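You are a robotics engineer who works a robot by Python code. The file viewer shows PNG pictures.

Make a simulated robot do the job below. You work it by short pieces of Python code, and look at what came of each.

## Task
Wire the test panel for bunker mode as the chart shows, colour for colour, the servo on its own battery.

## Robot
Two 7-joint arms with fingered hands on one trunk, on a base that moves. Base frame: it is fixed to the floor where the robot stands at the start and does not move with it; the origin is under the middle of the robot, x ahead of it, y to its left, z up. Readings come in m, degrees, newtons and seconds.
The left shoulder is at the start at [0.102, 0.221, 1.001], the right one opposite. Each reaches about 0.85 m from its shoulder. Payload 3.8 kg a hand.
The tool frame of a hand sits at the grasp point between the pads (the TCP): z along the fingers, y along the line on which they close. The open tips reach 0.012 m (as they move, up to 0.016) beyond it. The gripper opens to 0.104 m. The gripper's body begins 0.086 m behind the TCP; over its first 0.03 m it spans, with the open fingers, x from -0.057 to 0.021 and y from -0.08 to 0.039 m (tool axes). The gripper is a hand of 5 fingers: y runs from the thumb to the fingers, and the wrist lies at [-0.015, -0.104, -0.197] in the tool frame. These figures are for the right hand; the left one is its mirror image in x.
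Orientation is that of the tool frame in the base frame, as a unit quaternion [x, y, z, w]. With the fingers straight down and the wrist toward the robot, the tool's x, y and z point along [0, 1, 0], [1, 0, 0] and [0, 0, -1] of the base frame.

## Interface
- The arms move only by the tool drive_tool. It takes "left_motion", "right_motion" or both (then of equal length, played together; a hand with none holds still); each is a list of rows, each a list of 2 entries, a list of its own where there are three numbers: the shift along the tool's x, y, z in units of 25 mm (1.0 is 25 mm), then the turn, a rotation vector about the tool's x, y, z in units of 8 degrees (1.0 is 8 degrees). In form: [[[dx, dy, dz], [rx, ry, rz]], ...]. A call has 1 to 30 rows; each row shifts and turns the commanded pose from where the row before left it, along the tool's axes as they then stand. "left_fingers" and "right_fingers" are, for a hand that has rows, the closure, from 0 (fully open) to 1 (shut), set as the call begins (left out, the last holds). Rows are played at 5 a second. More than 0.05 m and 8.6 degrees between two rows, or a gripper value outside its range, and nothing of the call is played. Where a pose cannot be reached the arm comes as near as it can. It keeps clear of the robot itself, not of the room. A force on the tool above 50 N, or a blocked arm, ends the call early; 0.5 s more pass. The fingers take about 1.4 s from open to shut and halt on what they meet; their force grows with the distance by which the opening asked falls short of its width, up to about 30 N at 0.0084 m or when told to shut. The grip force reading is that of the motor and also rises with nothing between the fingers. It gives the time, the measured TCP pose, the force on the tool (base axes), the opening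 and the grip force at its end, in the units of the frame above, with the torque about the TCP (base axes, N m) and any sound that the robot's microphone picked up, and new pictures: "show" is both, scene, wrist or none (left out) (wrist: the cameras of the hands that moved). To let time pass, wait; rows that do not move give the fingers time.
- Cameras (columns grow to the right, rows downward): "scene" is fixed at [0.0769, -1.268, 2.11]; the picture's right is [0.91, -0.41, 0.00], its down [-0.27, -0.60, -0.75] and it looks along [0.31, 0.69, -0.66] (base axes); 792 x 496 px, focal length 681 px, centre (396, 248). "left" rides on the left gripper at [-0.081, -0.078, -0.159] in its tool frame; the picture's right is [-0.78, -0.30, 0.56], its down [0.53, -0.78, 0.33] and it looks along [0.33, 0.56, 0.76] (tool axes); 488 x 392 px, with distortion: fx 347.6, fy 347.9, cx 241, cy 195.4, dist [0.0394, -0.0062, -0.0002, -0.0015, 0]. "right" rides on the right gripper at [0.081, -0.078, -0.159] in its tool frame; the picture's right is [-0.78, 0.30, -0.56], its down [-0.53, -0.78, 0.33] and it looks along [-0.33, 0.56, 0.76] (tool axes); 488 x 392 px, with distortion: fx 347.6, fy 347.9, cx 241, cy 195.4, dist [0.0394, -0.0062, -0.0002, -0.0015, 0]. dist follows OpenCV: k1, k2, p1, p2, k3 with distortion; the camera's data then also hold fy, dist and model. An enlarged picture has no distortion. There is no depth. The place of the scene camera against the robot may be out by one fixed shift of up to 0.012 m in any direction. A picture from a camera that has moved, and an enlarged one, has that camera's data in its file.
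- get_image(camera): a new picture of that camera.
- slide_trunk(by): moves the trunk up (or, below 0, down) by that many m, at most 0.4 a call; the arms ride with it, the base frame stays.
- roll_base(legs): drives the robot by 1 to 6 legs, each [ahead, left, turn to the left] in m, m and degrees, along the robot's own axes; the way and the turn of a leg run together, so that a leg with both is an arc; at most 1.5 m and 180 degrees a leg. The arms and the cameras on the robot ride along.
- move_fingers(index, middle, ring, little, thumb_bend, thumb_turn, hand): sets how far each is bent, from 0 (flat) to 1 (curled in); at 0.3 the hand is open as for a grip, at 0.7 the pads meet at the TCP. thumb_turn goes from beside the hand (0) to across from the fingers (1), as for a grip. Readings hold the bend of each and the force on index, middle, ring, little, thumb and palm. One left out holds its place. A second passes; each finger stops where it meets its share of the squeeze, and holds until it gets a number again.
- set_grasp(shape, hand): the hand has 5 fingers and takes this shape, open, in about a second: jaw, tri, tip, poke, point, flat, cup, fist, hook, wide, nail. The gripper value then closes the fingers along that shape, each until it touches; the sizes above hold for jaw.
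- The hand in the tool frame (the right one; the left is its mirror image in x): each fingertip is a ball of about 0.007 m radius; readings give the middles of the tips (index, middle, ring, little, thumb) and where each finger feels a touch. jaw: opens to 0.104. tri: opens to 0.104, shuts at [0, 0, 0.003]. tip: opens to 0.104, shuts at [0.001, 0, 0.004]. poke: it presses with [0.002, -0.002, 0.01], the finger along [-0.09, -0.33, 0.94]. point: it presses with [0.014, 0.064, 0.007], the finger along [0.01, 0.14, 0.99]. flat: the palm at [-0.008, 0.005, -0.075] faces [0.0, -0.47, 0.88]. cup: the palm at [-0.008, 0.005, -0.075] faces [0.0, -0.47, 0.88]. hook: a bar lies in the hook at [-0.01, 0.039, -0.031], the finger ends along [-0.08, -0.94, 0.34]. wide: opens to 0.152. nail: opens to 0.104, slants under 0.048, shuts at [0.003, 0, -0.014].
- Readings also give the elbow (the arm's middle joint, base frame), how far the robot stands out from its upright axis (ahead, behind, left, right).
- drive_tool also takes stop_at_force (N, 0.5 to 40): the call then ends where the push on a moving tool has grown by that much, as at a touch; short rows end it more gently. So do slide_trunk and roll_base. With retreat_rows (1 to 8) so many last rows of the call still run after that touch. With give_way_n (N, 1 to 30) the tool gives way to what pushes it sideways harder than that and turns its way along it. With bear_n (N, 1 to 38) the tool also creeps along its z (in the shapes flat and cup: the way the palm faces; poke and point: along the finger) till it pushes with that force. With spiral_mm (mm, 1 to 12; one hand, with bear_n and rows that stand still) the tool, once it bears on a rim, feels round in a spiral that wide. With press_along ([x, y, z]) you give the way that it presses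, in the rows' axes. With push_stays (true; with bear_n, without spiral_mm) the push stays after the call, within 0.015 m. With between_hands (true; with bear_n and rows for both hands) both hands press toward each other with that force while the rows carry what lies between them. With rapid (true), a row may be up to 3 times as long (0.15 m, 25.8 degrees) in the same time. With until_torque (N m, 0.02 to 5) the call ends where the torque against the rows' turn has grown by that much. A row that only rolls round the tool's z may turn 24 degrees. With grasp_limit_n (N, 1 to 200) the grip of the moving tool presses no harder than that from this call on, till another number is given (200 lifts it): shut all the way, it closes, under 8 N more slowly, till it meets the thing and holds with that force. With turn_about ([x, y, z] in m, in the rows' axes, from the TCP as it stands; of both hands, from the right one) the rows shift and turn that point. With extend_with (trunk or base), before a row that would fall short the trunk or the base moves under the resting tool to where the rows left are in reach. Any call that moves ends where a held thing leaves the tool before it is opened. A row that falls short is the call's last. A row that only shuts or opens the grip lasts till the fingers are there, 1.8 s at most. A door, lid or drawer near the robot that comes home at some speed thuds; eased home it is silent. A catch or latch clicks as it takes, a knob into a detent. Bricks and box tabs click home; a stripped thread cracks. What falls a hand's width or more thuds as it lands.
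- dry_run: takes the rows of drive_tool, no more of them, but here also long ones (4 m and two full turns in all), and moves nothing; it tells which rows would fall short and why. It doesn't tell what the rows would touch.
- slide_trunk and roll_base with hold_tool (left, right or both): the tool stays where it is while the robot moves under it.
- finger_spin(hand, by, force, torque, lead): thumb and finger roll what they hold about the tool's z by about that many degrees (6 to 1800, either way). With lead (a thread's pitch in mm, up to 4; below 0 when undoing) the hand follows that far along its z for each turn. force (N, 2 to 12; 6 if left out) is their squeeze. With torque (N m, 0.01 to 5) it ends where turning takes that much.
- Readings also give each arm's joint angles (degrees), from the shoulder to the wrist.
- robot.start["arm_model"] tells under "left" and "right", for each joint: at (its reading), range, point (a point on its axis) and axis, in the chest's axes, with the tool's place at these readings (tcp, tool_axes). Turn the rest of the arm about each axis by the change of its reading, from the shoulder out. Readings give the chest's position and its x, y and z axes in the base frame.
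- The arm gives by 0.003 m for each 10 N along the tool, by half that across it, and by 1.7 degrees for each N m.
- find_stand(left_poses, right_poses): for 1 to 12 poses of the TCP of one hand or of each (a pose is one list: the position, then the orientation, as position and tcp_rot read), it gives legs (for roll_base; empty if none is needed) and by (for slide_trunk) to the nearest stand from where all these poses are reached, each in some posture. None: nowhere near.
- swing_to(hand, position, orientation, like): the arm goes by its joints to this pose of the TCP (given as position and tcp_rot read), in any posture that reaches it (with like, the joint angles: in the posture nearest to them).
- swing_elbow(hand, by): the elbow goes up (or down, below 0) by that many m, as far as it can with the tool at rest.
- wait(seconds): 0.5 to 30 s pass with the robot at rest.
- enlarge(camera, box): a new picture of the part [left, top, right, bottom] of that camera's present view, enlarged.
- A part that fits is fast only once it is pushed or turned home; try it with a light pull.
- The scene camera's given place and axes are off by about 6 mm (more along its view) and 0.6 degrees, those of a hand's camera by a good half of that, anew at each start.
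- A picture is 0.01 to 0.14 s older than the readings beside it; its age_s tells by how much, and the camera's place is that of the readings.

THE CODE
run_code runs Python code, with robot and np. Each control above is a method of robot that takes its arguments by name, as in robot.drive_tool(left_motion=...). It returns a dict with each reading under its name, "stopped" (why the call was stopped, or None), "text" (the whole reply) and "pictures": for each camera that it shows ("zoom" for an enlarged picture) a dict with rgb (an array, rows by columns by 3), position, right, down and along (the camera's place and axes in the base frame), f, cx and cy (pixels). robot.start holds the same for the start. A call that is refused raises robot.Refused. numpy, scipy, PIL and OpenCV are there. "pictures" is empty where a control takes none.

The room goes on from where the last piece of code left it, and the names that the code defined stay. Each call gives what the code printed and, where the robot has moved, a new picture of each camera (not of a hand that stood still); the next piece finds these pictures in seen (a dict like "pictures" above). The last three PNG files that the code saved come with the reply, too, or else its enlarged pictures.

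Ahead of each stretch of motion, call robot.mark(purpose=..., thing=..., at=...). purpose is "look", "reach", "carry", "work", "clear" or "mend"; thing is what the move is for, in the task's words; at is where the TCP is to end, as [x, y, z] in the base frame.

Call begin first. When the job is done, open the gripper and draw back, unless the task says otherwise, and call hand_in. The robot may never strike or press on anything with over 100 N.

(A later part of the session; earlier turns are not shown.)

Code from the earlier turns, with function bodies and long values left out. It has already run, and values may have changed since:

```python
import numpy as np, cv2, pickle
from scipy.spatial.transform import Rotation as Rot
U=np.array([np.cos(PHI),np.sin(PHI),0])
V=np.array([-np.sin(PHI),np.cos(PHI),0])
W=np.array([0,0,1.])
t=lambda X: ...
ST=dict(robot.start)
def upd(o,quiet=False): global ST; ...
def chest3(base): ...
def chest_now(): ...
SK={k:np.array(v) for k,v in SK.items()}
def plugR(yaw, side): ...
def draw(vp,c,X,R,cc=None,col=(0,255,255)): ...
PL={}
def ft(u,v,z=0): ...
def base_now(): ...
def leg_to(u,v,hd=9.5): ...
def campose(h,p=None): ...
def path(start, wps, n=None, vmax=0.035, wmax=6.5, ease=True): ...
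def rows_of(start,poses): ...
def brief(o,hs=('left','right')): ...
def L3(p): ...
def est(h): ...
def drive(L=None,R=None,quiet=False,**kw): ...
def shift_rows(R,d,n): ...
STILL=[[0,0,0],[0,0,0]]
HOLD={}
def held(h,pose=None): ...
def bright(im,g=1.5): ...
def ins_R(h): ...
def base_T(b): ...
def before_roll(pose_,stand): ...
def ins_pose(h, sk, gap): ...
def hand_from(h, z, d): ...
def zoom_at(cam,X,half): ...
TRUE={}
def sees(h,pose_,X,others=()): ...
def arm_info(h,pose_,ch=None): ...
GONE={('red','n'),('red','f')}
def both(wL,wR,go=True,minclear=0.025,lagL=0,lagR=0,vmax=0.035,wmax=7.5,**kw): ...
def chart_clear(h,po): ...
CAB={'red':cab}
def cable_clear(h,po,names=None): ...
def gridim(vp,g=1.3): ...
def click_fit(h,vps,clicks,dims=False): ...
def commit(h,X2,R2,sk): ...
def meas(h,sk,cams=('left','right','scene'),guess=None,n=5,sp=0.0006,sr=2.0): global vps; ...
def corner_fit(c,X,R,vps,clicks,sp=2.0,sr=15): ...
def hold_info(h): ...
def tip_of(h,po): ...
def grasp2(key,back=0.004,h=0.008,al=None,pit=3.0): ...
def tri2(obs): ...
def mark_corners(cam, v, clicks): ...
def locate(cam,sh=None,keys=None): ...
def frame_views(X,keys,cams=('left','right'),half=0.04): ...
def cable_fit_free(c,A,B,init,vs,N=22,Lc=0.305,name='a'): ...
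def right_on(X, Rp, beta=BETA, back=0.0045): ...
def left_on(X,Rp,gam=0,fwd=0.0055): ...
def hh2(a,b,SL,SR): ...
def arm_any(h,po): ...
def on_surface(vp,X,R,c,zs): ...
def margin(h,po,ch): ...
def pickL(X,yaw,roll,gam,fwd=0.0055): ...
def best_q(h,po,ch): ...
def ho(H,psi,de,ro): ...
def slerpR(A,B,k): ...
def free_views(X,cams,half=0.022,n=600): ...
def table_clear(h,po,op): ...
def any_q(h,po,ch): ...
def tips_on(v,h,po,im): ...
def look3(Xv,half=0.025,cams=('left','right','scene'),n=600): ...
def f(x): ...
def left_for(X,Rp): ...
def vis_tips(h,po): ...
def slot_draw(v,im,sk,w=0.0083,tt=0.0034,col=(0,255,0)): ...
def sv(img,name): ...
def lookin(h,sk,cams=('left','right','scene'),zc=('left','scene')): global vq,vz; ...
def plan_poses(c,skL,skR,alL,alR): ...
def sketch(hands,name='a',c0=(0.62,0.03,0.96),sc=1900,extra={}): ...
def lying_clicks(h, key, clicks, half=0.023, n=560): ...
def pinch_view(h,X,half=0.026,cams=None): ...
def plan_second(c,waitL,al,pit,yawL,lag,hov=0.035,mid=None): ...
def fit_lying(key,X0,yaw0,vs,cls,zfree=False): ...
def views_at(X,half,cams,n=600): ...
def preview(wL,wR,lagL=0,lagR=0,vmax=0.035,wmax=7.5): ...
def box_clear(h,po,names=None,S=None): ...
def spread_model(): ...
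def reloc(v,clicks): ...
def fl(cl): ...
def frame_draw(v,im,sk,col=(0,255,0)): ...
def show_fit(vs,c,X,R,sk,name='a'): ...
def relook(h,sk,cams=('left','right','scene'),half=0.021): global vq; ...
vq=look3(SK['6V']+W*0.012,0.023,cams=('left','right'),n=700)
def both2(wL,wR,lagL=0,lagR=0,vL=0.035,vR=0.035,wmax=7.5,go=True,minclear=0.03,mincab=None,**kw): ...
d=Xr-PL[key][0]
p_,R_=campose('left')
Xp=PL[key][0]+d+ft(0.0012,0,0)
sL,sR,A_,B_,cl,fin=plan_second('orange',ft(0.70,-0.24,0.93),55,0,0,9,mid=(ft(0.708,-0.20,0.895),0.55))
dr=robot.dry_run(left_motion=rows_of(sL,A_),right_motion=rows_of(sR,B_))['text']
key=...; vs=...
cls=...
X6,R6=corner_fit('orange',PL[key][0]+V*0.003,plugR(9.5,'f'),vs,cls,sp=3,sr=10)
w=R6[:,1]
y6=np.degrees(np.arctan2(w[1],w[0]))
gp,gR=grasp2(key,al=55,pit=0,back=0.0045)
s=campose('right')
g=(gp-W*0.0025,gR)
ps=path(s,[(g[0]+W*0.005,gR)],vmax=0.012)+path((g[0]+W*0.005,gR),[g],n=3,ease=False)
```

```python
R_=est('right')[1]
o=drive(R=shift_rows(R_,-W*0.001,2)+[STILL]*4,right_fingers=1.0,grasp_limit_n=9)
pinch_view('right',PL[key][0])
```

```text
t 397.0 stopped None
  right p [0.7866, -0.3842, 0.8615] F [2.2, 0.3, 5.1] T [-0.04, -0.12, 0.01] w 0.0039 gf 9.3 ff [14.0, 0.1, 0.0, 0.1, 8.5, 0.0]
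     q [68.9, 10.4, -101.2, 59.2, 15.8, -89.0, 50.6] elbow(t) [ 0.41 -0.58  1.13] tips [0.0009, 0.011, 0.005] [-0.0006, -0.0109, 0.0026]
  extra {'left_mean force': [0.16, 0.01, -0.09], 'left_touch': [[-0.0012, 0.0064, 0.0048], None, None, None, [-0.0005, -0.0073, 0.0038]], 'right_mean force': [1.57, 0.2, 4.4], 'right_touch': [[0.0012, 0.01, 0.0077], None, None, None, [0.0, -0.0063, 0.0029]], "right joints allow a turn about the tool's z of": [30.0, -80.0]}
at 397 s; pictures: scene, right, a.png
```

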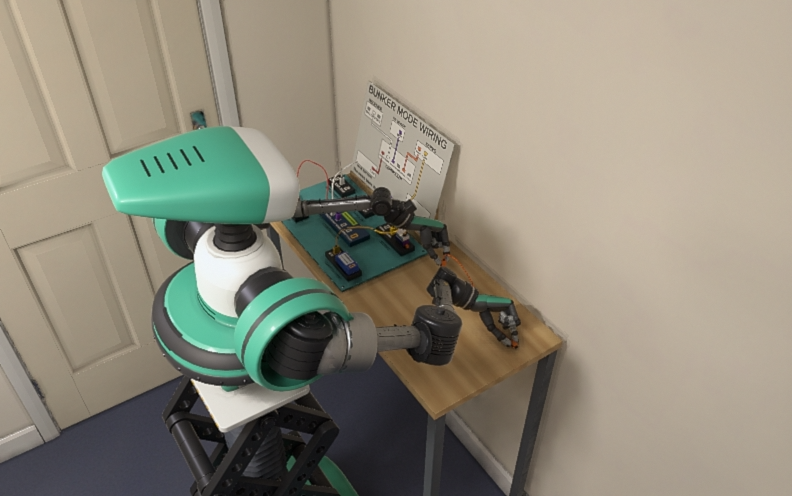

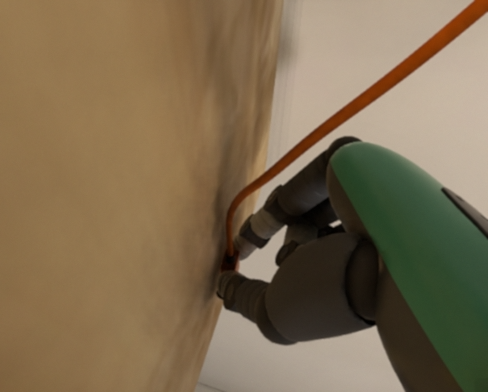

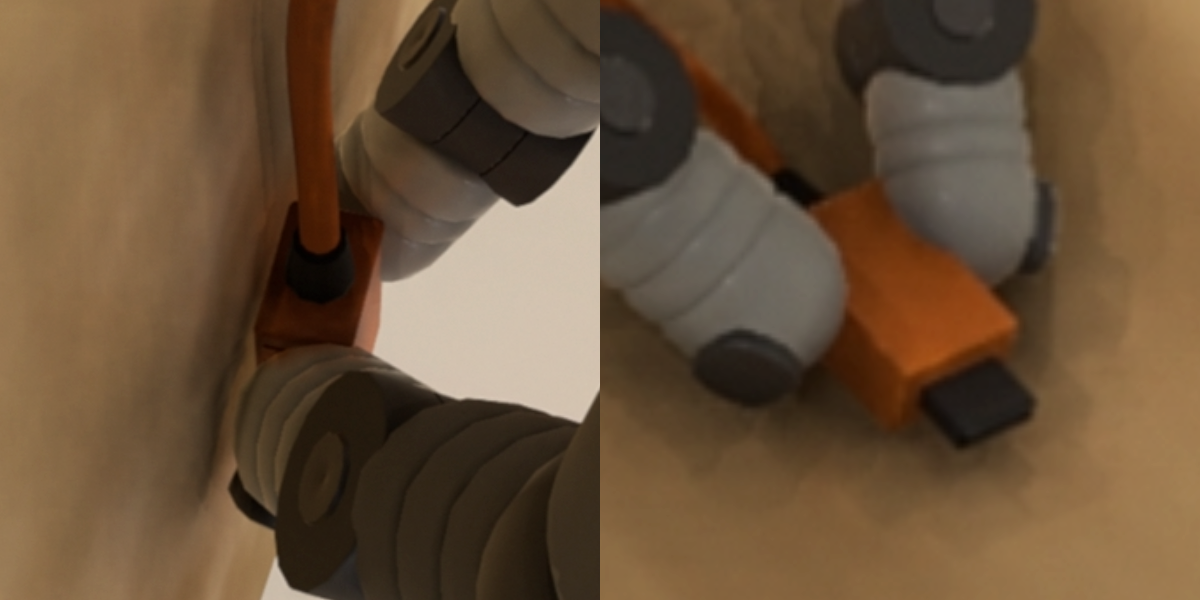

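```python
p_,R_=campose('right'); Xp=np.array([X6[0],X6[1],0.8545])+U*0.0005
HOLD['right']=dict(c='orange',p=R_.T@(Xp-p_),R=R_.T@R6); GONE.add(key); print(HOLD['right']['p']); hold_info('right')
stand=(0.09,-0.12,0); RL=ins_R('left'); RRi=ins_R('right')
tL=before_roll((ft(0.585,-0.02,1.005),RL),stand); tR=before_roll((ft(0.59,-0.205,1.0),RRi),stand); print(t(tL[0]),t(tR[0]))
sL=est('left'); sR=est('right')
wL=[(ft(0.67,-0.235,0.96),slerpR(sL[1],tL[1],0.5)),tL]
wR=[(sR[0]+W*0.02+V*0.012,sR[1]),(ft(0.685,-0.45,0.925),slerpR(sR[1],tR[1],0.45)),(ft(0.65,-0.425,0.97),slerpR(sR[1],tR[1],0.85)),tR]
A_,B_=preview(wL,wR,lagL=3)
robot.mark(purpose='carry',thing='orange lead',at=L3(tL[0]))
o=both(wL,wR,lagL=3,grasp_limit_n=12)
if o:
    sv(np.hstack([gridim(views_at(held(h)[1],0.02,(h,),600)[0],1.2) for h in('left','right')]),'a')
```

```text
[0.001  0.0002 0.0107]
right axis from tool z -33.5 deg, toward y 0.1; width skew x 0.2 z 0.1; pinch in plug (mm) [-5.4 -1.2  4.7]
[ 0.6198 -0.2291  1.005 ] [ 0.6261 -0.4141  1.    ]
clear [0.067, 0.058, 0.054, 0.06, 0.07, 0.077, 0.088, 0.091, 0.095, 0.104, 0.116, 0.132, 0.149, 0.166, 0.167, 0.164, 0.164]
apart [0.276, 0.266, 0.258, 0.249, 0.241, 0.233, 0.226, 0.219, 0.214, 0.21, 0.205, 0.201, 0.197, 0.192, 0.188, 0.186, 0.185]
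L cab [0.059, 0.059, 0.059, 0.06, 0.063, 0.069, 0.075, 0.077, 0.08, 0.082, 0.083, 0.085, 0.088, 0.091, 0.094, 0.095, 0.096]
R cab [0.211, 0.201, 0.194, 0.192, 0.197, 0.207, 0.221, 0.238, 0.26, 0.283, 0.307, 0.33, 0.329, 0.324, 0.322, 0.32, 0.319]
L box [0.055, 0.055, 0.055, 0.056, 0.06, 0.065, 0.069, 0.073, 0.077, 0.08, 0.084, 0.088, 0.093, 0.098, 0.103, 0.107, 0.108]
R box [0.001, 0.013, 0.02, 0.027, 0.033, 0.039, 0.045, 0.051, 0.058, 0.066, 0.074, 0.082, 0.091, 0.104, 0.116, 0.123, 0.125]
17 rows; hands clear 0.054; apart 0.185..0.276; chart 0.099 0.088; every row is in reach
t 400.9 stopped None
  left p [0.6503, -0.1236, 1.0047] F [-0.2, -0.7, 0.4] T [-0.02, -0.01, -0.02] w 0.0029 gf 5.3 ff [6.6, 0.1, 0.0, 0.0, 6.6, 0.1]
     q [33.1, 50.6, -36.7, 115.5, 53.7, -54.8, 58.0] elbow(t) [0.27 0.1  1.09] tips [-0.0009, 0.0117, 0.005] [0.0001, -0.0116, 0.0035]
  right p [0.6886, -0.3049, 0.9985] F [-1.0, -0.7, 0.2] T [0.0, 0.0, -0.01] w 0.0038 gf 5.3 ff [6.2, 0.0, 0.0, 0.0, 6.2, 0.0]
     q [55.1, 55.7, -63.4, 113.7, 52.6, -47.6, 70.7] elbow(t) [ 0.3  -0.78  1.15] tips [0.0009, 0.011, 0.005] [0.0002, -0.0121, 0.0029]
  extra {'left_touch': [[-0.0013, 0.0064, 0.005], None, None, None, [0.0004, -0.0063, 0.003]], 'right_touch': [[0.0004, 0.0067, 0.0064], None, None, None, [-0.0004, -0.0077, 0.0039]], "left joints allow a turn about the tool's z of": [200.0, -130.0], "right joints allow a turn about the tool's z of": [130.0, -20.0]}
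at 401 s; pictures: scene, right, left, a.png
```

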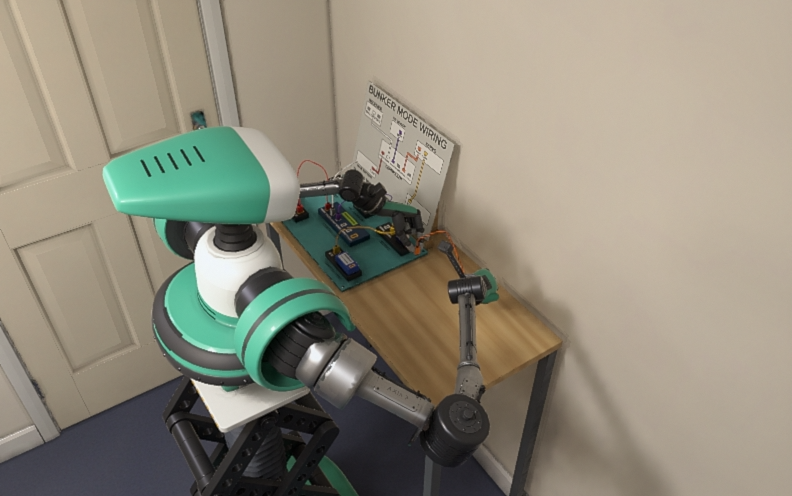

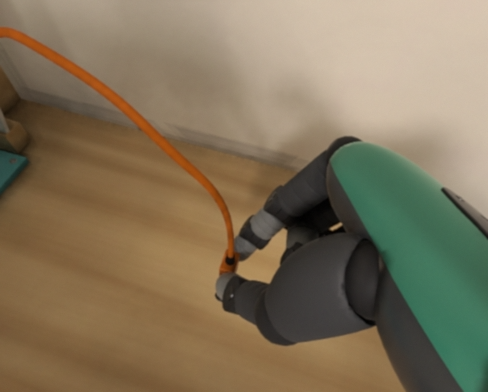

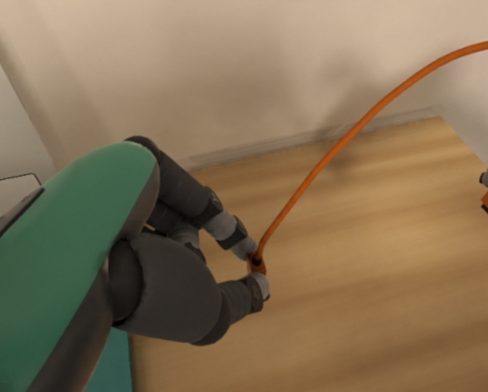

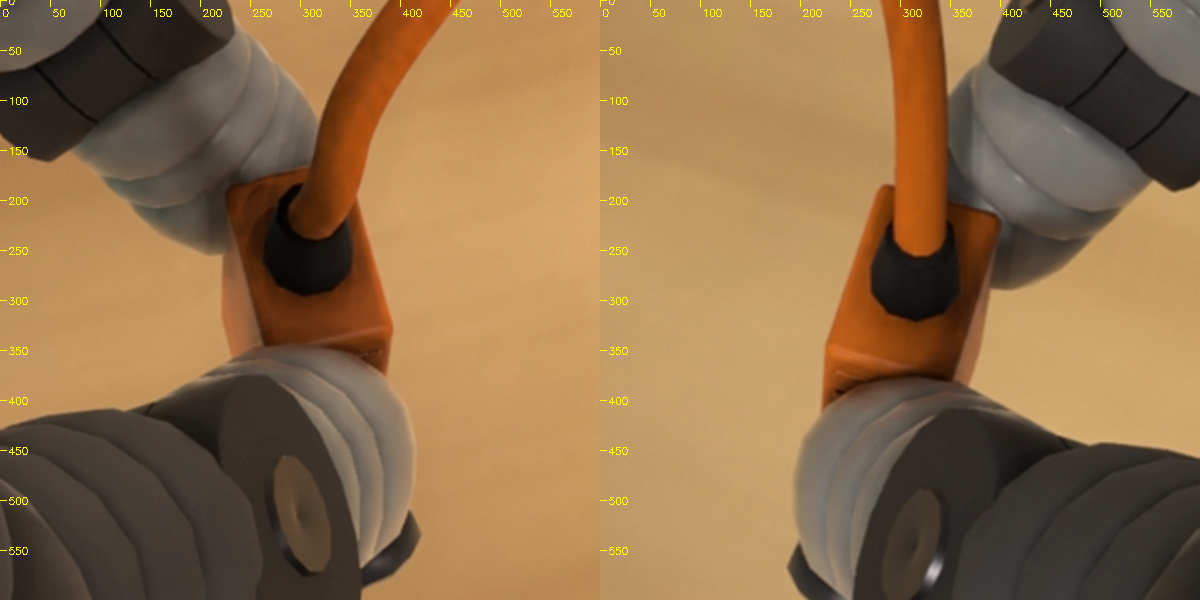

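```python
for h in('left','right'):
    print(h,t(est(h)[0]).round(4)); hold_info(h); print(ST[h+'_gripper_width'],ST[h+'_finger_force'],ST[h+'_finger forces'])
print(base_now(),t(np.r_[base_now()[:2],0]))
ims=[robot.get_image(camera=c)['pictures'][c]['rgb'] for c in('left','right')]
sv(np.hstack(ims),'a')
z=robot.enlarge(camera='scene',box=[250,60,650,310])['pictures']['zoom']; sv(z['rgb'],'b')
```

```text
left [ 0.621  -0.2297  1.0047]
left axis from tool z 35.7 deg, toward y -0.1; width skew x -0.3 z 0.4; pinch in plug (mm) [-4.9 -0.2  4.6]
0.0029 5.3 [6.6, 0.1, 0.0, 0.0, 6.6, 0.1]
right [ 0.6287 -0.4145  0.9989]
right axis from tool z -33.5 deg, toward y 0.1; width skew x 0.2 z 0.1; pinch in plug (mm) [-5.4 -1.2  4.7]
0.0038 5.3 [6.2, 0.0, 0.0, 0.0, 6.2, 0.0]
[ 0.1786 -0.3073  9.9   ] [ 0.1254 -0.3326  0.    ]
at 401 s; pictures: a.png, b.png
```

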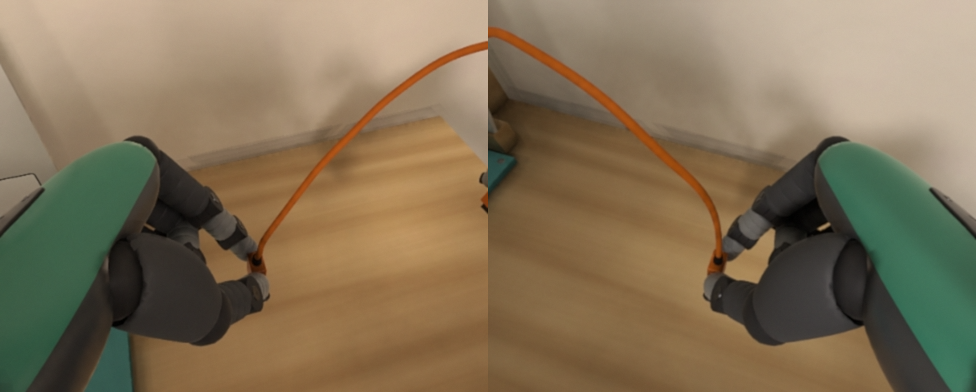

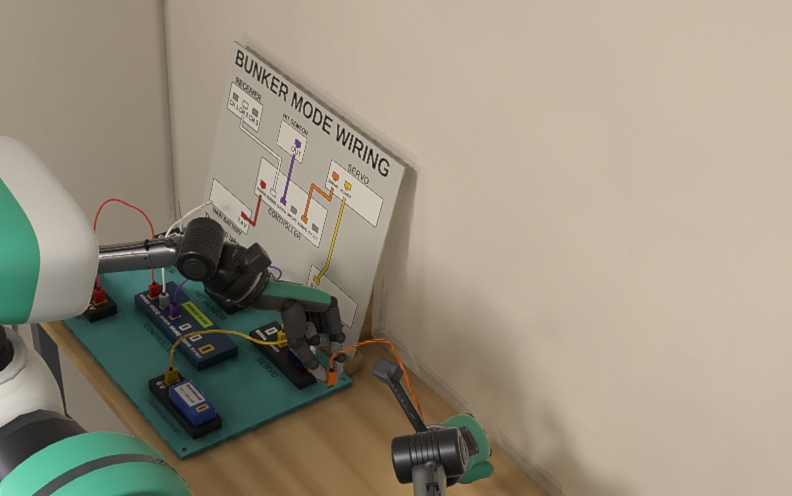

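```python
stand=(0.09,-0.12,0)
def after_roll(po,stand,frac=1.0):
    b0=base_now(); b1=np.array([*ft(stand[0],stand[1])[:2],9.5+stand[2]]); b=b0+(b1-b0)*frac
    p0,R0=base_T(b0); p1,R1=base_T(b); return p1+R1@R0.T@(po[0]-p0),R1@R0.T@po[1]
eL,eR=est('left'),est('right')
for fr in np.linspace(0,1,6):
    a=after_roll(eL,stand,fr); b=after_roll(eR,stand,fr)
    print(round(fr,1),t(a[0]).round(3),t(b[0]).round(3),'cab %.3f %.3f chart %.3f %.3f'%(cable_clear('left',a),cable_clear('right',b),chart_clear('left',a),chart_clear('right',b)),'tipL',t(tip_of('left',a)).round(3))
gL=ins_pose('left','SIG',0.006); gR=ins_pose('right','SERVO',0.006)
ch=chest3((*ft(stand[0],stand[1])[:2],9.5))
print('L',t(gL[0]).round(4),best_q('left',gL,ch),arm_info('left',gL,ch),{k:round(cable_clear('left',gL,[k]),3) for k in CAB},box_clear('left',gL),chart_clear('left',gL))
print('R',t(gR[0]).round(4),best_q('right',gR,ch),{k:round(cable_clear('right',gR,[k]),3) for k in CAB},box_clear('right',gR))
sv(sketch([('left',gL)]),'a'); sv(sketch([('right',gR)]),'b')
```

```text
0.0 [ 0.621 -0.23   1.005] [ 0.629 -0.415  0.999] cab 0.096 0.320 chart 0.179 0.171 tipL [ 0.62  -0.236  0.981]
0.2 [ 0.614 -0.188  1.005] [ 0.622 -0.373  0.999] cab 0.067 0.278 chart 0.138 0.178 tipL [ 0.613 -0.195  0.981]
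0.4 [ 0.607 -0.146  1.005] [ 0.614 -0.331  0.999] cab 0.054 0.237 chart 0.131 0.186 tipL [ 0.606 -0.153  0.981]
0.6 [ 0.6   -0.104  1.005] [ 0.607 -0.289  0.999] cab 0.050 0.197 chart 0.138 0.193 tipL [ 0.599 -0.111  0.981]
0.8 [ 0.593 -0.062  1.005] [ 0.6   -0.247  0.999] cab 0.035 0.157 chart 0.145 0.200 tipL [ 0.592 -0.069  0.981]
1.0 [ 0.586 -0.021  1.005] [ 0.593 -0.205  0.999] cab 0.035 0.120 chart 0.152 0.207 tipL [ 0.585 -0.027  0.981]
L [0.688  0.0129 0.9071] (63, [46, 42, -53, 81, 67, -37, 37]) (np.float64(62.718584688422936), np.float64(0.29664973490963725)) {'red': np.float64(0.029), 'white': np.float64(0.016), 'purple': np.float64(-0.001), 'yellow': np.float64(0.03)} 0.005993405209124507 0.02616547619836463
R [0.5868 0.0469 0.9076] (36, [63, 13, -88, 86, 24, -49, 102]) {'red': np.float64(0.117), 'white': np.float64(0.087), 'purple': np.float64(0.028), 'yellow': np.float64(-0.001)} 0.005993405209124507
at 401 s; pictures: a.png, b.png
```

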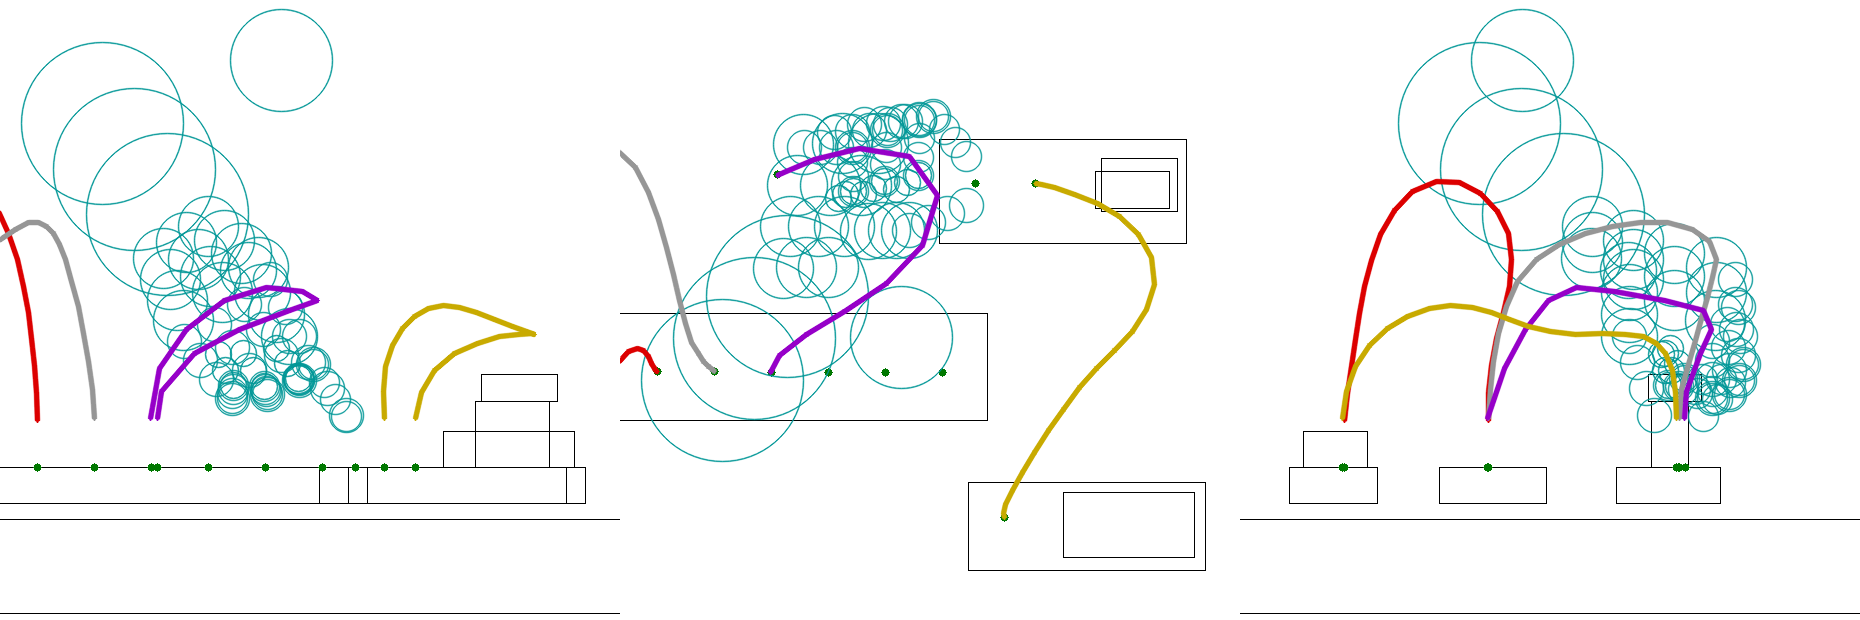

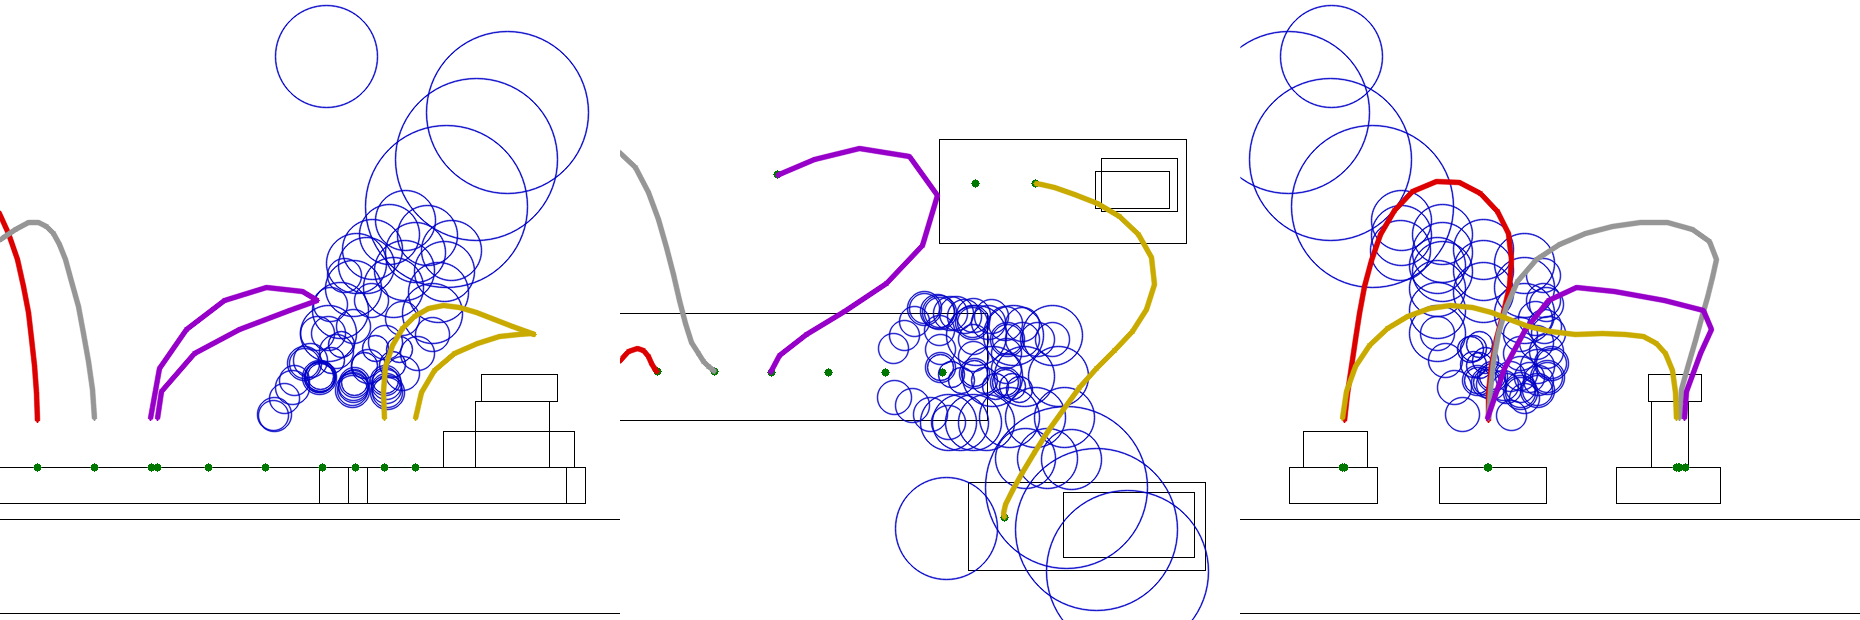

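```python
robot.mark(purpose='carry',thing='orange lead to the servo SIGNAL socket',at=L3(after_roll(eL,stand)[0]))
o=upd(robot.roll_base(legs=[leg_to(0.09,-0.12,9.5)]),True); brief(o)
print(base_now(),t(np.r_[base_now()[:2],0]))
for h in('left','right'): print(h,t(est(h)[0]).round(4))
```

```text
t 403.3 stopped None
  left p [0.5796, 0.0792, 1.0046] F [-0.2, 0.7, -0.7] T [0.0, 0.01, -0.01] w 0.0029 gf 5.2 ff [6.6, 0.0, 0.0, 0.1, 6.6, 0.0]
     q [32.9, 50.6, -36.7, 115.6, 53.4, -54.6, 58.0] elbow(t) [0.23 0.31 1.09] tips [-0.0009, 0.0117, 0.005] [0.0001, -0.0116, 0.0035]
  right p [0.6161, -0.1034, 0.9967] F [-0.4, 0.4, 0.6] T [-0.01, -0.03, -0.01] w 0.0038 gf 5.0 ff [6.1, 0.0, 0.0, 0.0, 6.2, 0.0]
     q [55.1, 55.7, -63.4, 113.9, 52.6, -47.6, 70.8] elbow(t) [ 0.27 -0.57  1.15] tips [0.0009, 0.011, 0.005] [0.0002, -0.0121, 0.0029]
  extra {'left_touch': [[-0.0003, 0.006, 0.0051], None, None, None, [0.0007, -0.0071, 0.0033]], 'right_touch': [[0.0013, 0.0061, 0.0049], None, None, None, [0.0006, -0.0071, 0.0028]]}
[ 0.1037 -0.105   9.6   ] [ 0.0849 -0.1207  0.    ]
left [ 0.5851 -0.0187  1.0046]
right [ 0.5911 -0.2041  0.9984]
at 404 s; pictures: scene, right, left
```

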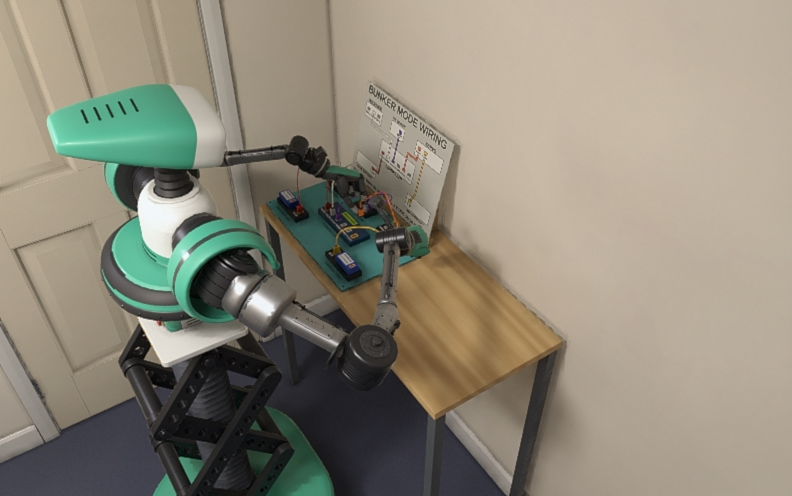

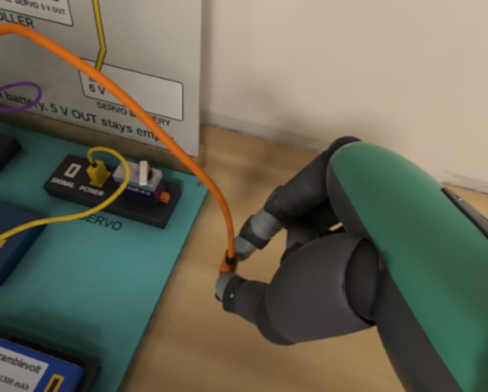

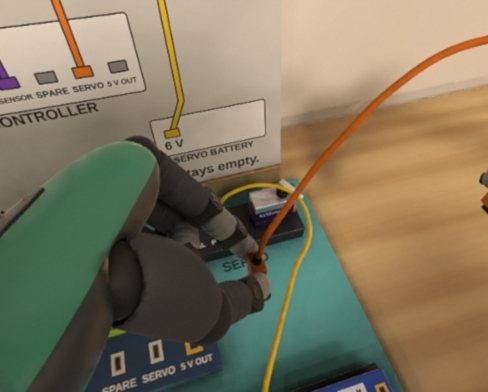

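```python
gL=ins_pose('left','SIG',0.006); RL=gL[1]
for u in (0.57,0.585,0.60,0.615):
    row=[]
    for v in (-0.03,-0.02,-0.01,0.0,0.01):
        m={k:min(cable_clear('left',(ft(u,v,z),RL),[k]) for z in np.arange(0.92,1.0,0.01)) for k in CAB}
        row.append('v%.2f p%.3f y%.3f r%.3f'%(v,m['purple'],m['yellow'],min(m['red'],m['white'])))
    print(u,' | '.join(row))
gR=ins_pose('right','SERVO',0.006); RRr=gR[1]
for (u,v,z) in [(0.60,-0.17,0.97),(0.60,-0.15,0.97),(0.62,-0.15,0.97),(0.62,-0.17,0.95),(0.64,-0.16,0.96),(0.66,-0.16,0.96),(0.58,-0.15,0.96)]:
    po=(ft(u,v,z),RRr); m,o_=sees('right',po,SK['SIG']+W*0.01,[('left',gL)])
    print((u,v,z),'sees %.3f'%m,'cam',t(o_).round(3),'apart %.3f'%np.linalg.norm(po[0]-gL[0]),'cab %.3f'%cable_clear('right',po),'box %.3f'%box_clear('right',po),best_q('right',po,chest_now()))
print(t(est('left')[0]),np.degrees(Rot.from_matrix(RL@est('left')[1].T).as_rotvec()),np.degrees(Rot.from_matrix(RRr@est('right')[1].T).as_rotvec()))
```

```text
0.57 v-0.03 p0.021 y-0.006 r0.082 | v-0.02 p0.016 y0.000 r0.072 | v-0.01 p0.012 y0.009 r0.062 | v0.00 p0.010 y0.017 r0.053 | v0.01 p0.009 y0.026 r0.043
0.585 v-0.03 p0.009 y0.002 r0.081 | v-0.02 p0.003 y0.009 r0.072 | v-0.01 p-0.001 y0.017 r0.062 | v0.00 p-0.003 y0.025 r0.053 | v0.01 p-0.001 y0.034 r0.043
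0.6 v-0.03 p-0.003 y0.010 r0.080 | v-0.02 p-0.009 y0.018 r0.071 | v-0.01 p-0.013 y0.026 r0.061 | v0.00 p-0.007 y0.034 r0.051 | v0.01 p-0.006 y0.042 r0.041
0.615 v-0.03 p-0.011 y0.019 r0.073 | v-0.02 p-0.008 y0.027 r0.065 | v-0.01 p-0.006 y0.035 r0.057 | v0.00 p-0.006 y0.043 r0.050 | v0.01 p-0.006 y0.050 r0.042
(0.6, -0.17, 0.97) sees 0.022 cam [ 0.522 -0.19   1.147] apart 0.212 cab 0.076 box 0.091 (35, [90, 50, -108, 109, 44, -32, 98])
(0.6, -0.15, 0.97) sees 0.021 cam [ 0.522 -0.17   1.147] apart 0.196 cab 0.058 box 0.078 (35, [92, 46, -110, 109, 42, -33, 103])
(0.62, -0.15, 0.97) sees 0.022 cam [ 0.542 -0.17   1.147] apart 0.187 cab 0.055 box 0.066 (40, [89, 45, -106, 104, 47, -32, 96])
(0.62, -0.17, 0.95) sees 0.023 cam [ 0.542 -0.19   1.127] apart 0.200 cab 0.072 box 0.073 (41, [83, 48, -102, 103, 46, -31, 91])
(0.64, -0.16, 0.96) sees 0.023 cam [ 0.562 -0.18   1.137] apart 0.187 cab 0.062 box 0.059 (45, [83, 45, -100, 99, 51, -31, 87])
(0.66, -0.16, 0.96) sees 0.023 cam [ 0.582 -0.18   1.137] apart 0.183 cab 0.063 box 0.051 (51, [81, 42, -96, 93, 55, -32, 81])
(0.58, -0.15, 0.96) sees 0.022 cam [ 0.502 -0.17   1.137] apart 0.202 cab 0.062 box 0.074 (32, [92, 47, -113, 112, 36, -33, 109])
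[ 0.5851 -0.0198  1.0048] [0.1727 0.0418 0.072 ] [ 0.2541 -0.3663 -0.0836]
at 404 s; pictures: none, as the robot has not moved
```

```python
wL=[(ft(0.572,0.003,0.975),RL),(ft(0.572,0.005,0.93),RL),(ft(0.585,0.007,0.919),RL)]
wR=[(ft(0.605,-0.178,0.965),RRr)]
A,B=preview(wL,wR,vmax=0.02)
robot.mark(purpose='carry',thing='orange plug to the servo SIGNAL socket',at=L3(gL[0]))
o=both(wL,wR,vmax=0.02)
```

```text
clear [0.165, 0.169, 0.175, 0.175, 0.173, 0.171, 0.17, 0.17]
apart [0.186, 0.191, 0.197, 0.197, 0.195, 0.194, 0.192, 0.192]
L cab [0.033, 0.027, 0.025, 0.021, 0.02, 0.015, 0.002, -0.002]
R cab [0.117, 0.112, 0.106, 0.1, 0.094, 0.089, 0.084, 0.082]
L box [0.1, 0.091, 0.078, 0.063, 0.047, 0.031, 0.021, 0.018]
R box [0.122, 0.118, 0.112, 0.107, 0.102, 0.097, 0.092, 0.09]
8 rows; hands clear 0.165; apart 0.186..0.197; chart 0.132 0.195; every row is in reach
t 405.8 stopped None
  left p [0.5758, 0.1043, 0.9183] F [0.4, -0.3, 0.0] T [-0.03, 0.0, -0.02] w 0.0029 gf 5.7 ff [6.6, 0.1, 0.0, 0.1, 6.6, 0.1]
     q [24.7, 51.4, -38.5, 108.0, 53.1, -41.9, 50.2] elbow(t) [0.2  0.32 1.08] tips [-0.0009, 0.0117, 0.005] [0.0001, -0.0116, 0.0035]
  right p [0.6266, -0.0756, 0.9627] F [0.3, 0.0, 0.3] T [-0.02, -0.02, 0.01] w 0.0038 gf 5.2 ff [6.3, 0.0, 0.0, 0.0, 6.3, 0.0]
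     q [52.9, 49.0, -65.1, 108.0, 46.2, -45.6, 72.1] elbow(t) [ 0.28 -0.54  1.12] tips [0.0009, 0.011, 0.005] [0.0002, -0.0121, 0.0029]
  extra {'left_touch': [[-0.0013, 0.0065, 0.0051], None, None, None, [-0.0003, -0.0065, 0.0025]], 'right_touch': [[0.0008, 0.0061, 0.0048], None, None, None, [0.0001, -0.0069, 0.0036]], "left joints allow a turn about the tool's z of": [20.0, -150.0], "right joints allow a turn about the tool's z of": [140.0, -20.0]}
at 406 s; pictures: scene, right, left
```

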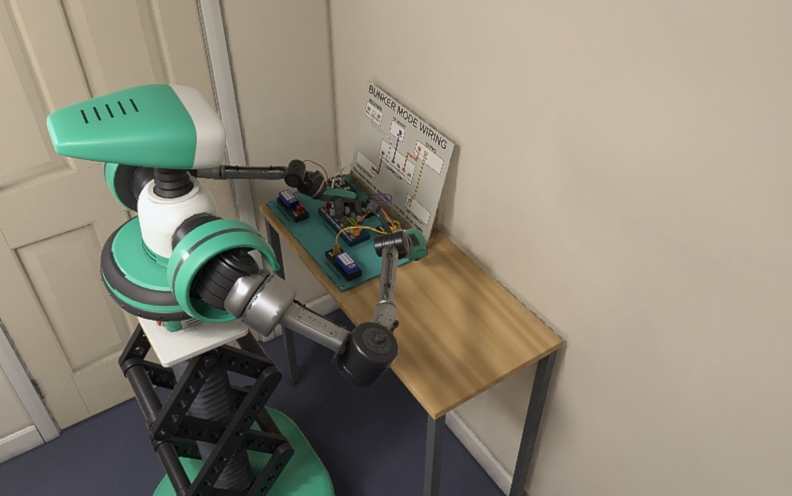

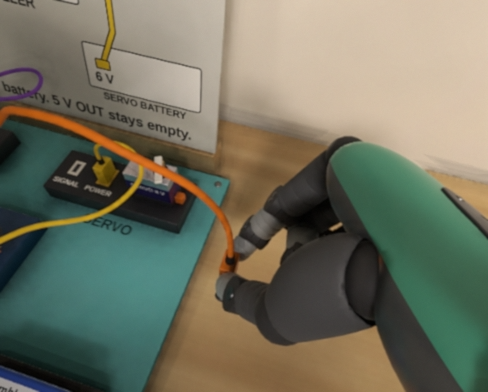

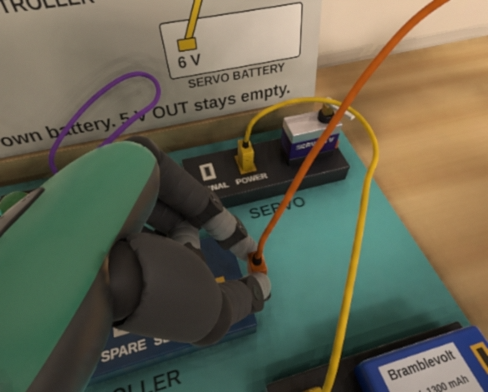

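```python
gL=ins_pose('left','SIG',0.007)
wL=[(ft(0.665,t(gL[0])[1]-0.002,0.915),RL),gL]
wR=[(ft(0.63,-0.165,0.96),RRr)]
A,B=preview(wL,wR,vmax=0.012)
o=both(wL,wR,vmax=0.012,stop_at_force=4)
```

```text
clear [0.169, 0.169, 0.167, 0.167, 0.166, 0.165, 0.165, 0.164, 0.164, 0.166, 0.167, 0.167]
apart [0.191, 0.19, 0.189, 0.188, 0.188, 0.187, 0.188, 0.188, 0.19, 0.192, 0.194, 0.194]
L cab [-0.005, -0.007, -0.003, -0.004, -0.003, 0.001, -0.001, -0.009, -0.008, -0.004, -0.003, -0.001]
R cab [0.081, 0.08, 0.078, 0.077, 0.075, 0.074, 0.072, 0.071, 0.07, 0.069, 0.068, 0.068]
L box [0.017, 0.016, 0.016, 0.016, 0.016, 0.022, 0.016, 0.014, 0.013, 0.01, 0.008, 0.007]
R box [0.088, 0.088, 0.086, 0.083, 0.081, 0.079, 0.076, 0.074, 0.072, 0.07, 0.068, 0.068]
12 rows; hands clear 0.164; apart 0.187..0.194; chart 0.026 0.170; every row is in reach
t 410.8 stopped None
  left p [0.6742, 0.128, 0.9094] F [-0.3, 0.0, -0.9] T [0.01, -0.03, -0.01] w 0.0025 gf 4.7 ff [6.5, 0.0, 0.1, 0.0, 6.6, 0.1]
     q [39.7, 37.3, -41.6, 81.0, 63.3, -43.4, 32.1] elbow(t) [0.27 0.26 1.07] tips [-0.0021, 0.0096, 0.0056] [-0.0003, -0.013, 0.0043]
  right p [0.6488, -0.0585, 0.9601] F [-0.7, 0.4, -1.3] T [0.0, -0.02, -0.02] w 0.0038 gf 5.2 ff [6.2, 0.0, 0.0, 0.1, 6.2, 0.0]
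     q [54.7, 44.0, -65.4, 101.3, 48.0, -45.5, 69.3] elbow(t) [ 0.3  -0.53  1.12] tips [0.0009, 0.011, 0.005] [0.0002, -0.0121, 0.0029]
  extra {'left_touch': [[-0.001, 0.0046, 0.0047], None, None, None, [0.0005, -0.0075, 0.0043]], 'right_touch': [[0.0011, 0.0058, 0.005], None, None, None, [0.0, -0.0072, 0.0032]], "left joints allow a turn about the tool's z of": [70.0, -110.0], "right joints allow a turn about the tool's z of": [150.0, -20.0]}
at 411 s; pictures: scene, right, left
```

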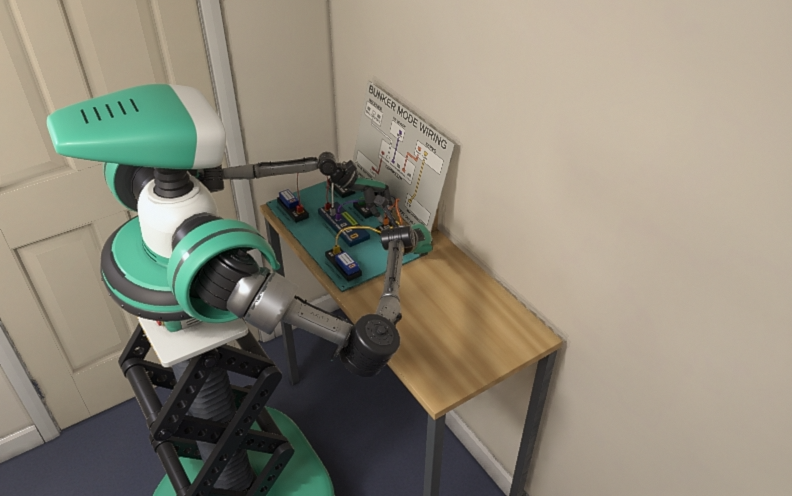

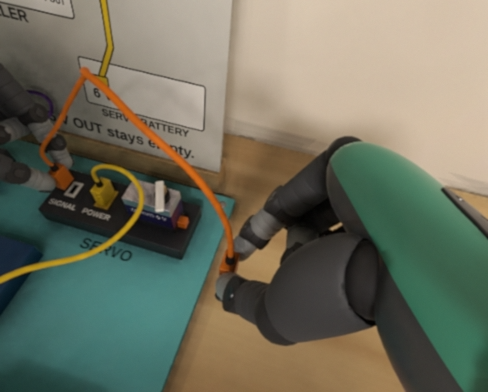

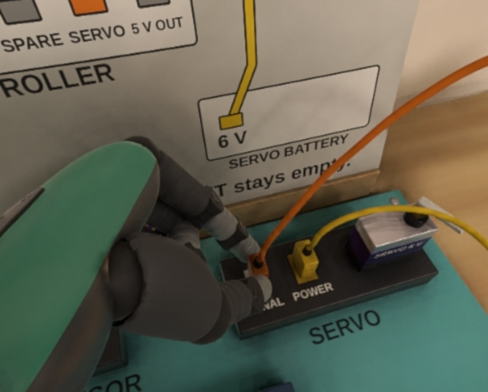

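```python
SKIP={'SIG'}
relook('left','SIG')
z=zoom_at('right',SK['SIG']+W*0.04+V*0.02,0.07); sv(bright(z['rgb'],1.3),'b')
z=zoom_at('scene',SK['SIG']+W*0.04+V*0.05,0.12); sv(bright(z['rgb'],1.3),'c')
```

```text
left NOT located
right NOT located
tip-socket (u,v,z) mm [-2.71  0.55  7.13] axis lean (u,v) deg [-0.  -0.2] yaw -0.0 hand vs reading [-0.2 -0.4 -0.4]
at 411 s; pictures: a.png, b.png, c.png
```

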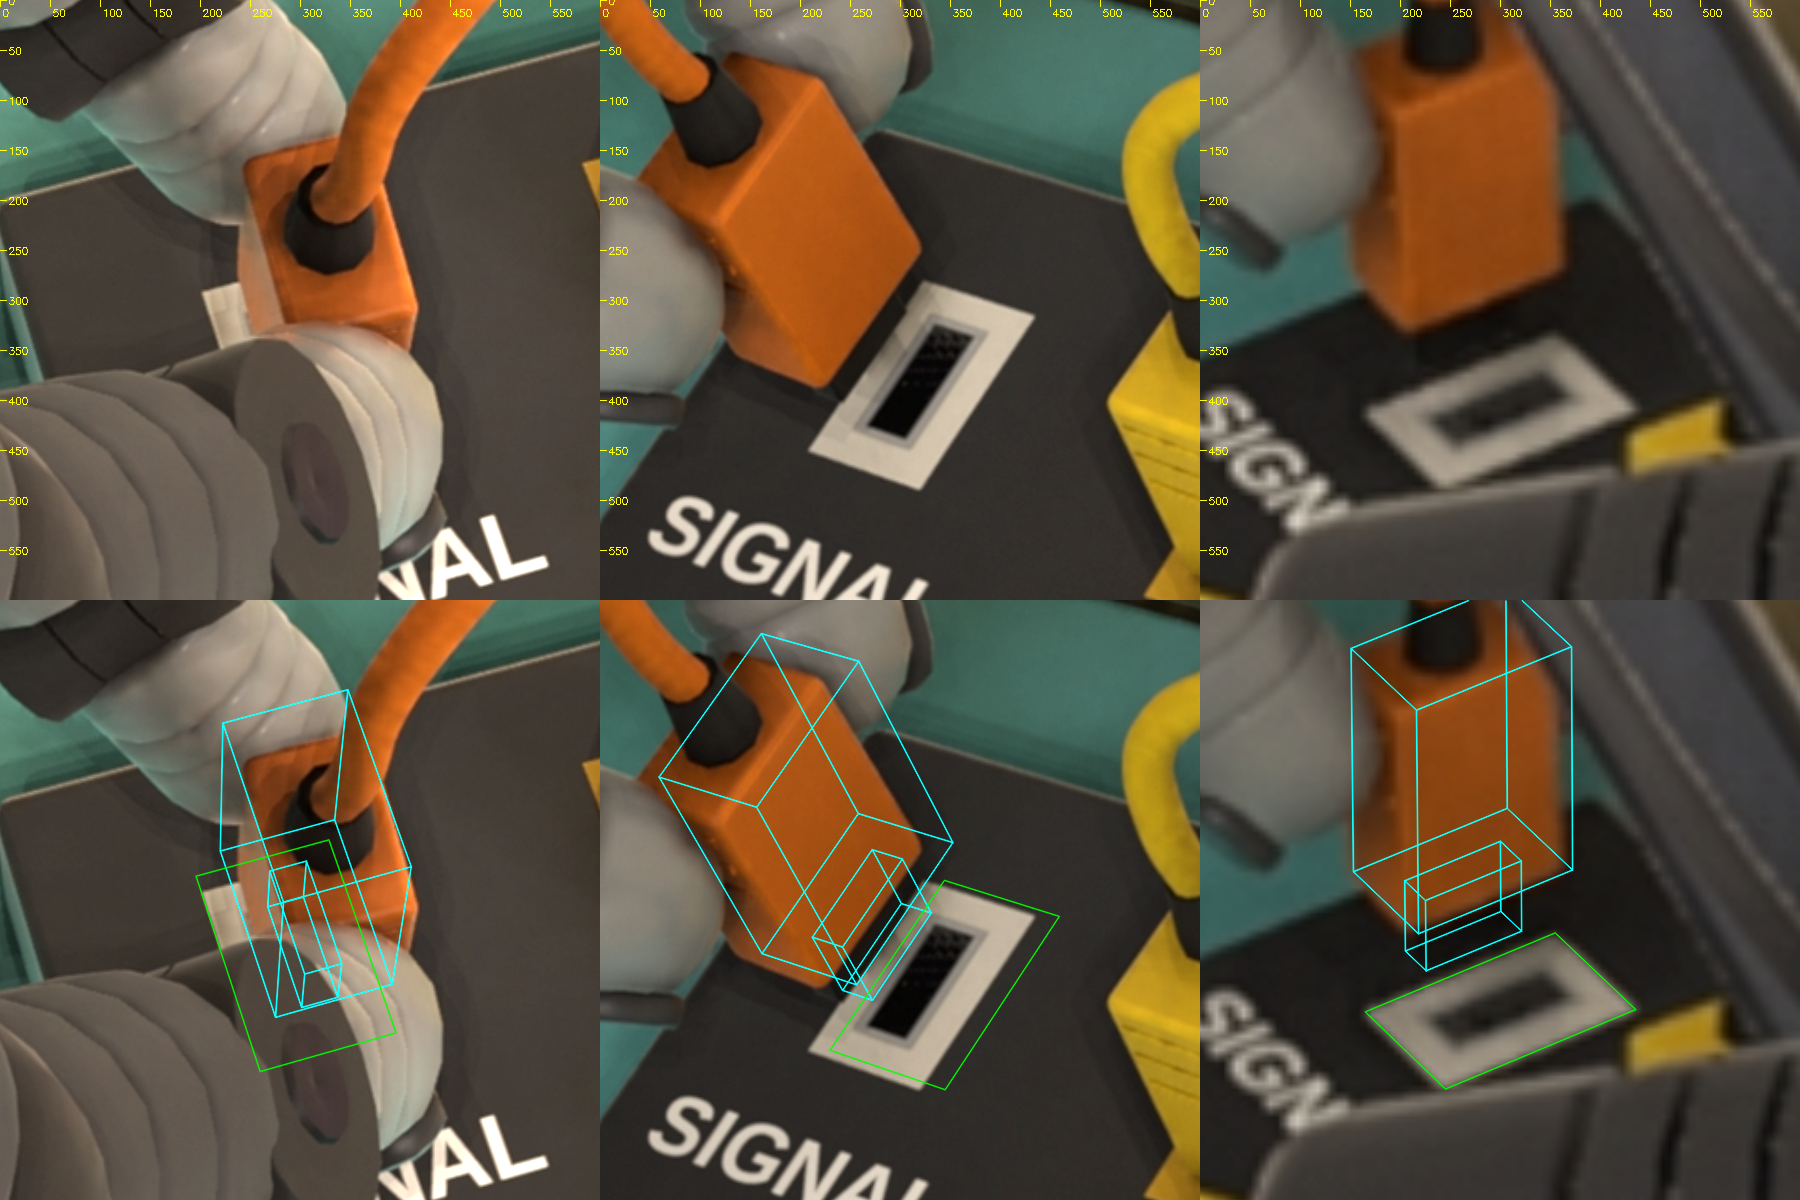

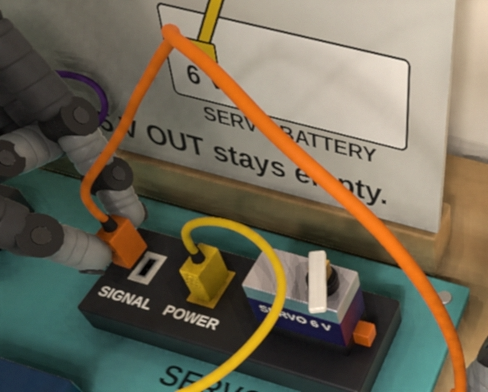

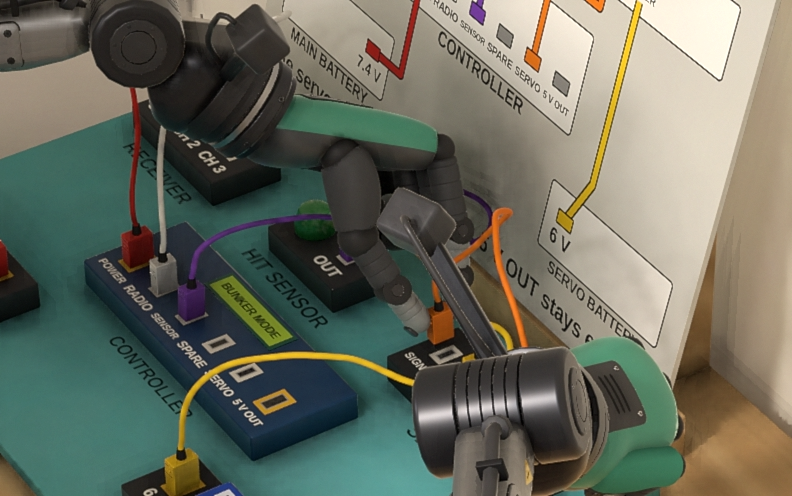

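```python
reloc(vq[1],{('SIG',1,1):(323,281),('SIG',1,-1):(435,316),('SIG',-1,-1):(320,490),('SIG',-1,1):(208,451)})
reloc(vq[0],{('SIG',1,1):(201,292)})
TRUE['left']=hand_from('left',vq[0]['z'],vq[0]['d'])
X2,R2,D=click_fit('left',vq,fl([{'T++':(243,163),'T--':(417,305)},{'T+-':(215,79),'T++':(130,53),'T--':(122,220),'B+-':(321,249),'B--':(221,388),'B-+':(125,352)},{'T--':(200,120),'B--':(208,333),'B+-':(365,268),'B-+':(153,290)}]))
commit('left',X2,R2,'SIG'); hold_info('left')
meas('left','SIG')
hold_info('left')
```

```text
right located on ['c', 'c', 'c', 'c'] shift [ 0.6 -1.2 -0.2] turn [-0.   -0.05  0.  ] res [0.8 0.7 0.9 0.6]
left located on ['c'] shift [1.  0.  0.4] turn [-0.03  0.01 -0.  ] res [0.1]
click rms mm 0.36 
tip-socket (u,v,z) mm [-2.97  0.76  7.17] axis lean (u,v) deg [2.3 0.3] yaw -1.5 hand vs reading [ 0.9 -0.4  0.1]
left axis from tool z 36.2 deg, toward y 2.2; width skew x -2.9 z -0.6; pinch in plug (mm) [-5.2 -2.3  4.6]
left located on ['c'] shift [1.  0.  0.4] turn [-0.03  0.01 -0.  ] res [0.1]
right located on ['c', 'c', 'c', 'c'] shift [ 0.6 -1.2 -0.2] turn [-0.   -0.05  0.  ] res [0.8 0.7 0.9 0.6]
scores [356, 355, 354, 354, 354]
change mm [-0.25 -0.37  0.44] deg [-2.3  0.1 -2.5]
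tip-socket (u,v,z) mm [-3.25 -0.28  7.61] axis lean (u,v) deg [ 2.1 -2.1] yaw -3.9 hand vs reading [ 0.9 -0.4  0.1]
left axis from tool z 33.8 deg, toward y 2.0; width skew x -4.9 z 0.8; pinch in plug (mm) [-5.  -2.3  4.9]
at 411 s; pictures: a.png
```

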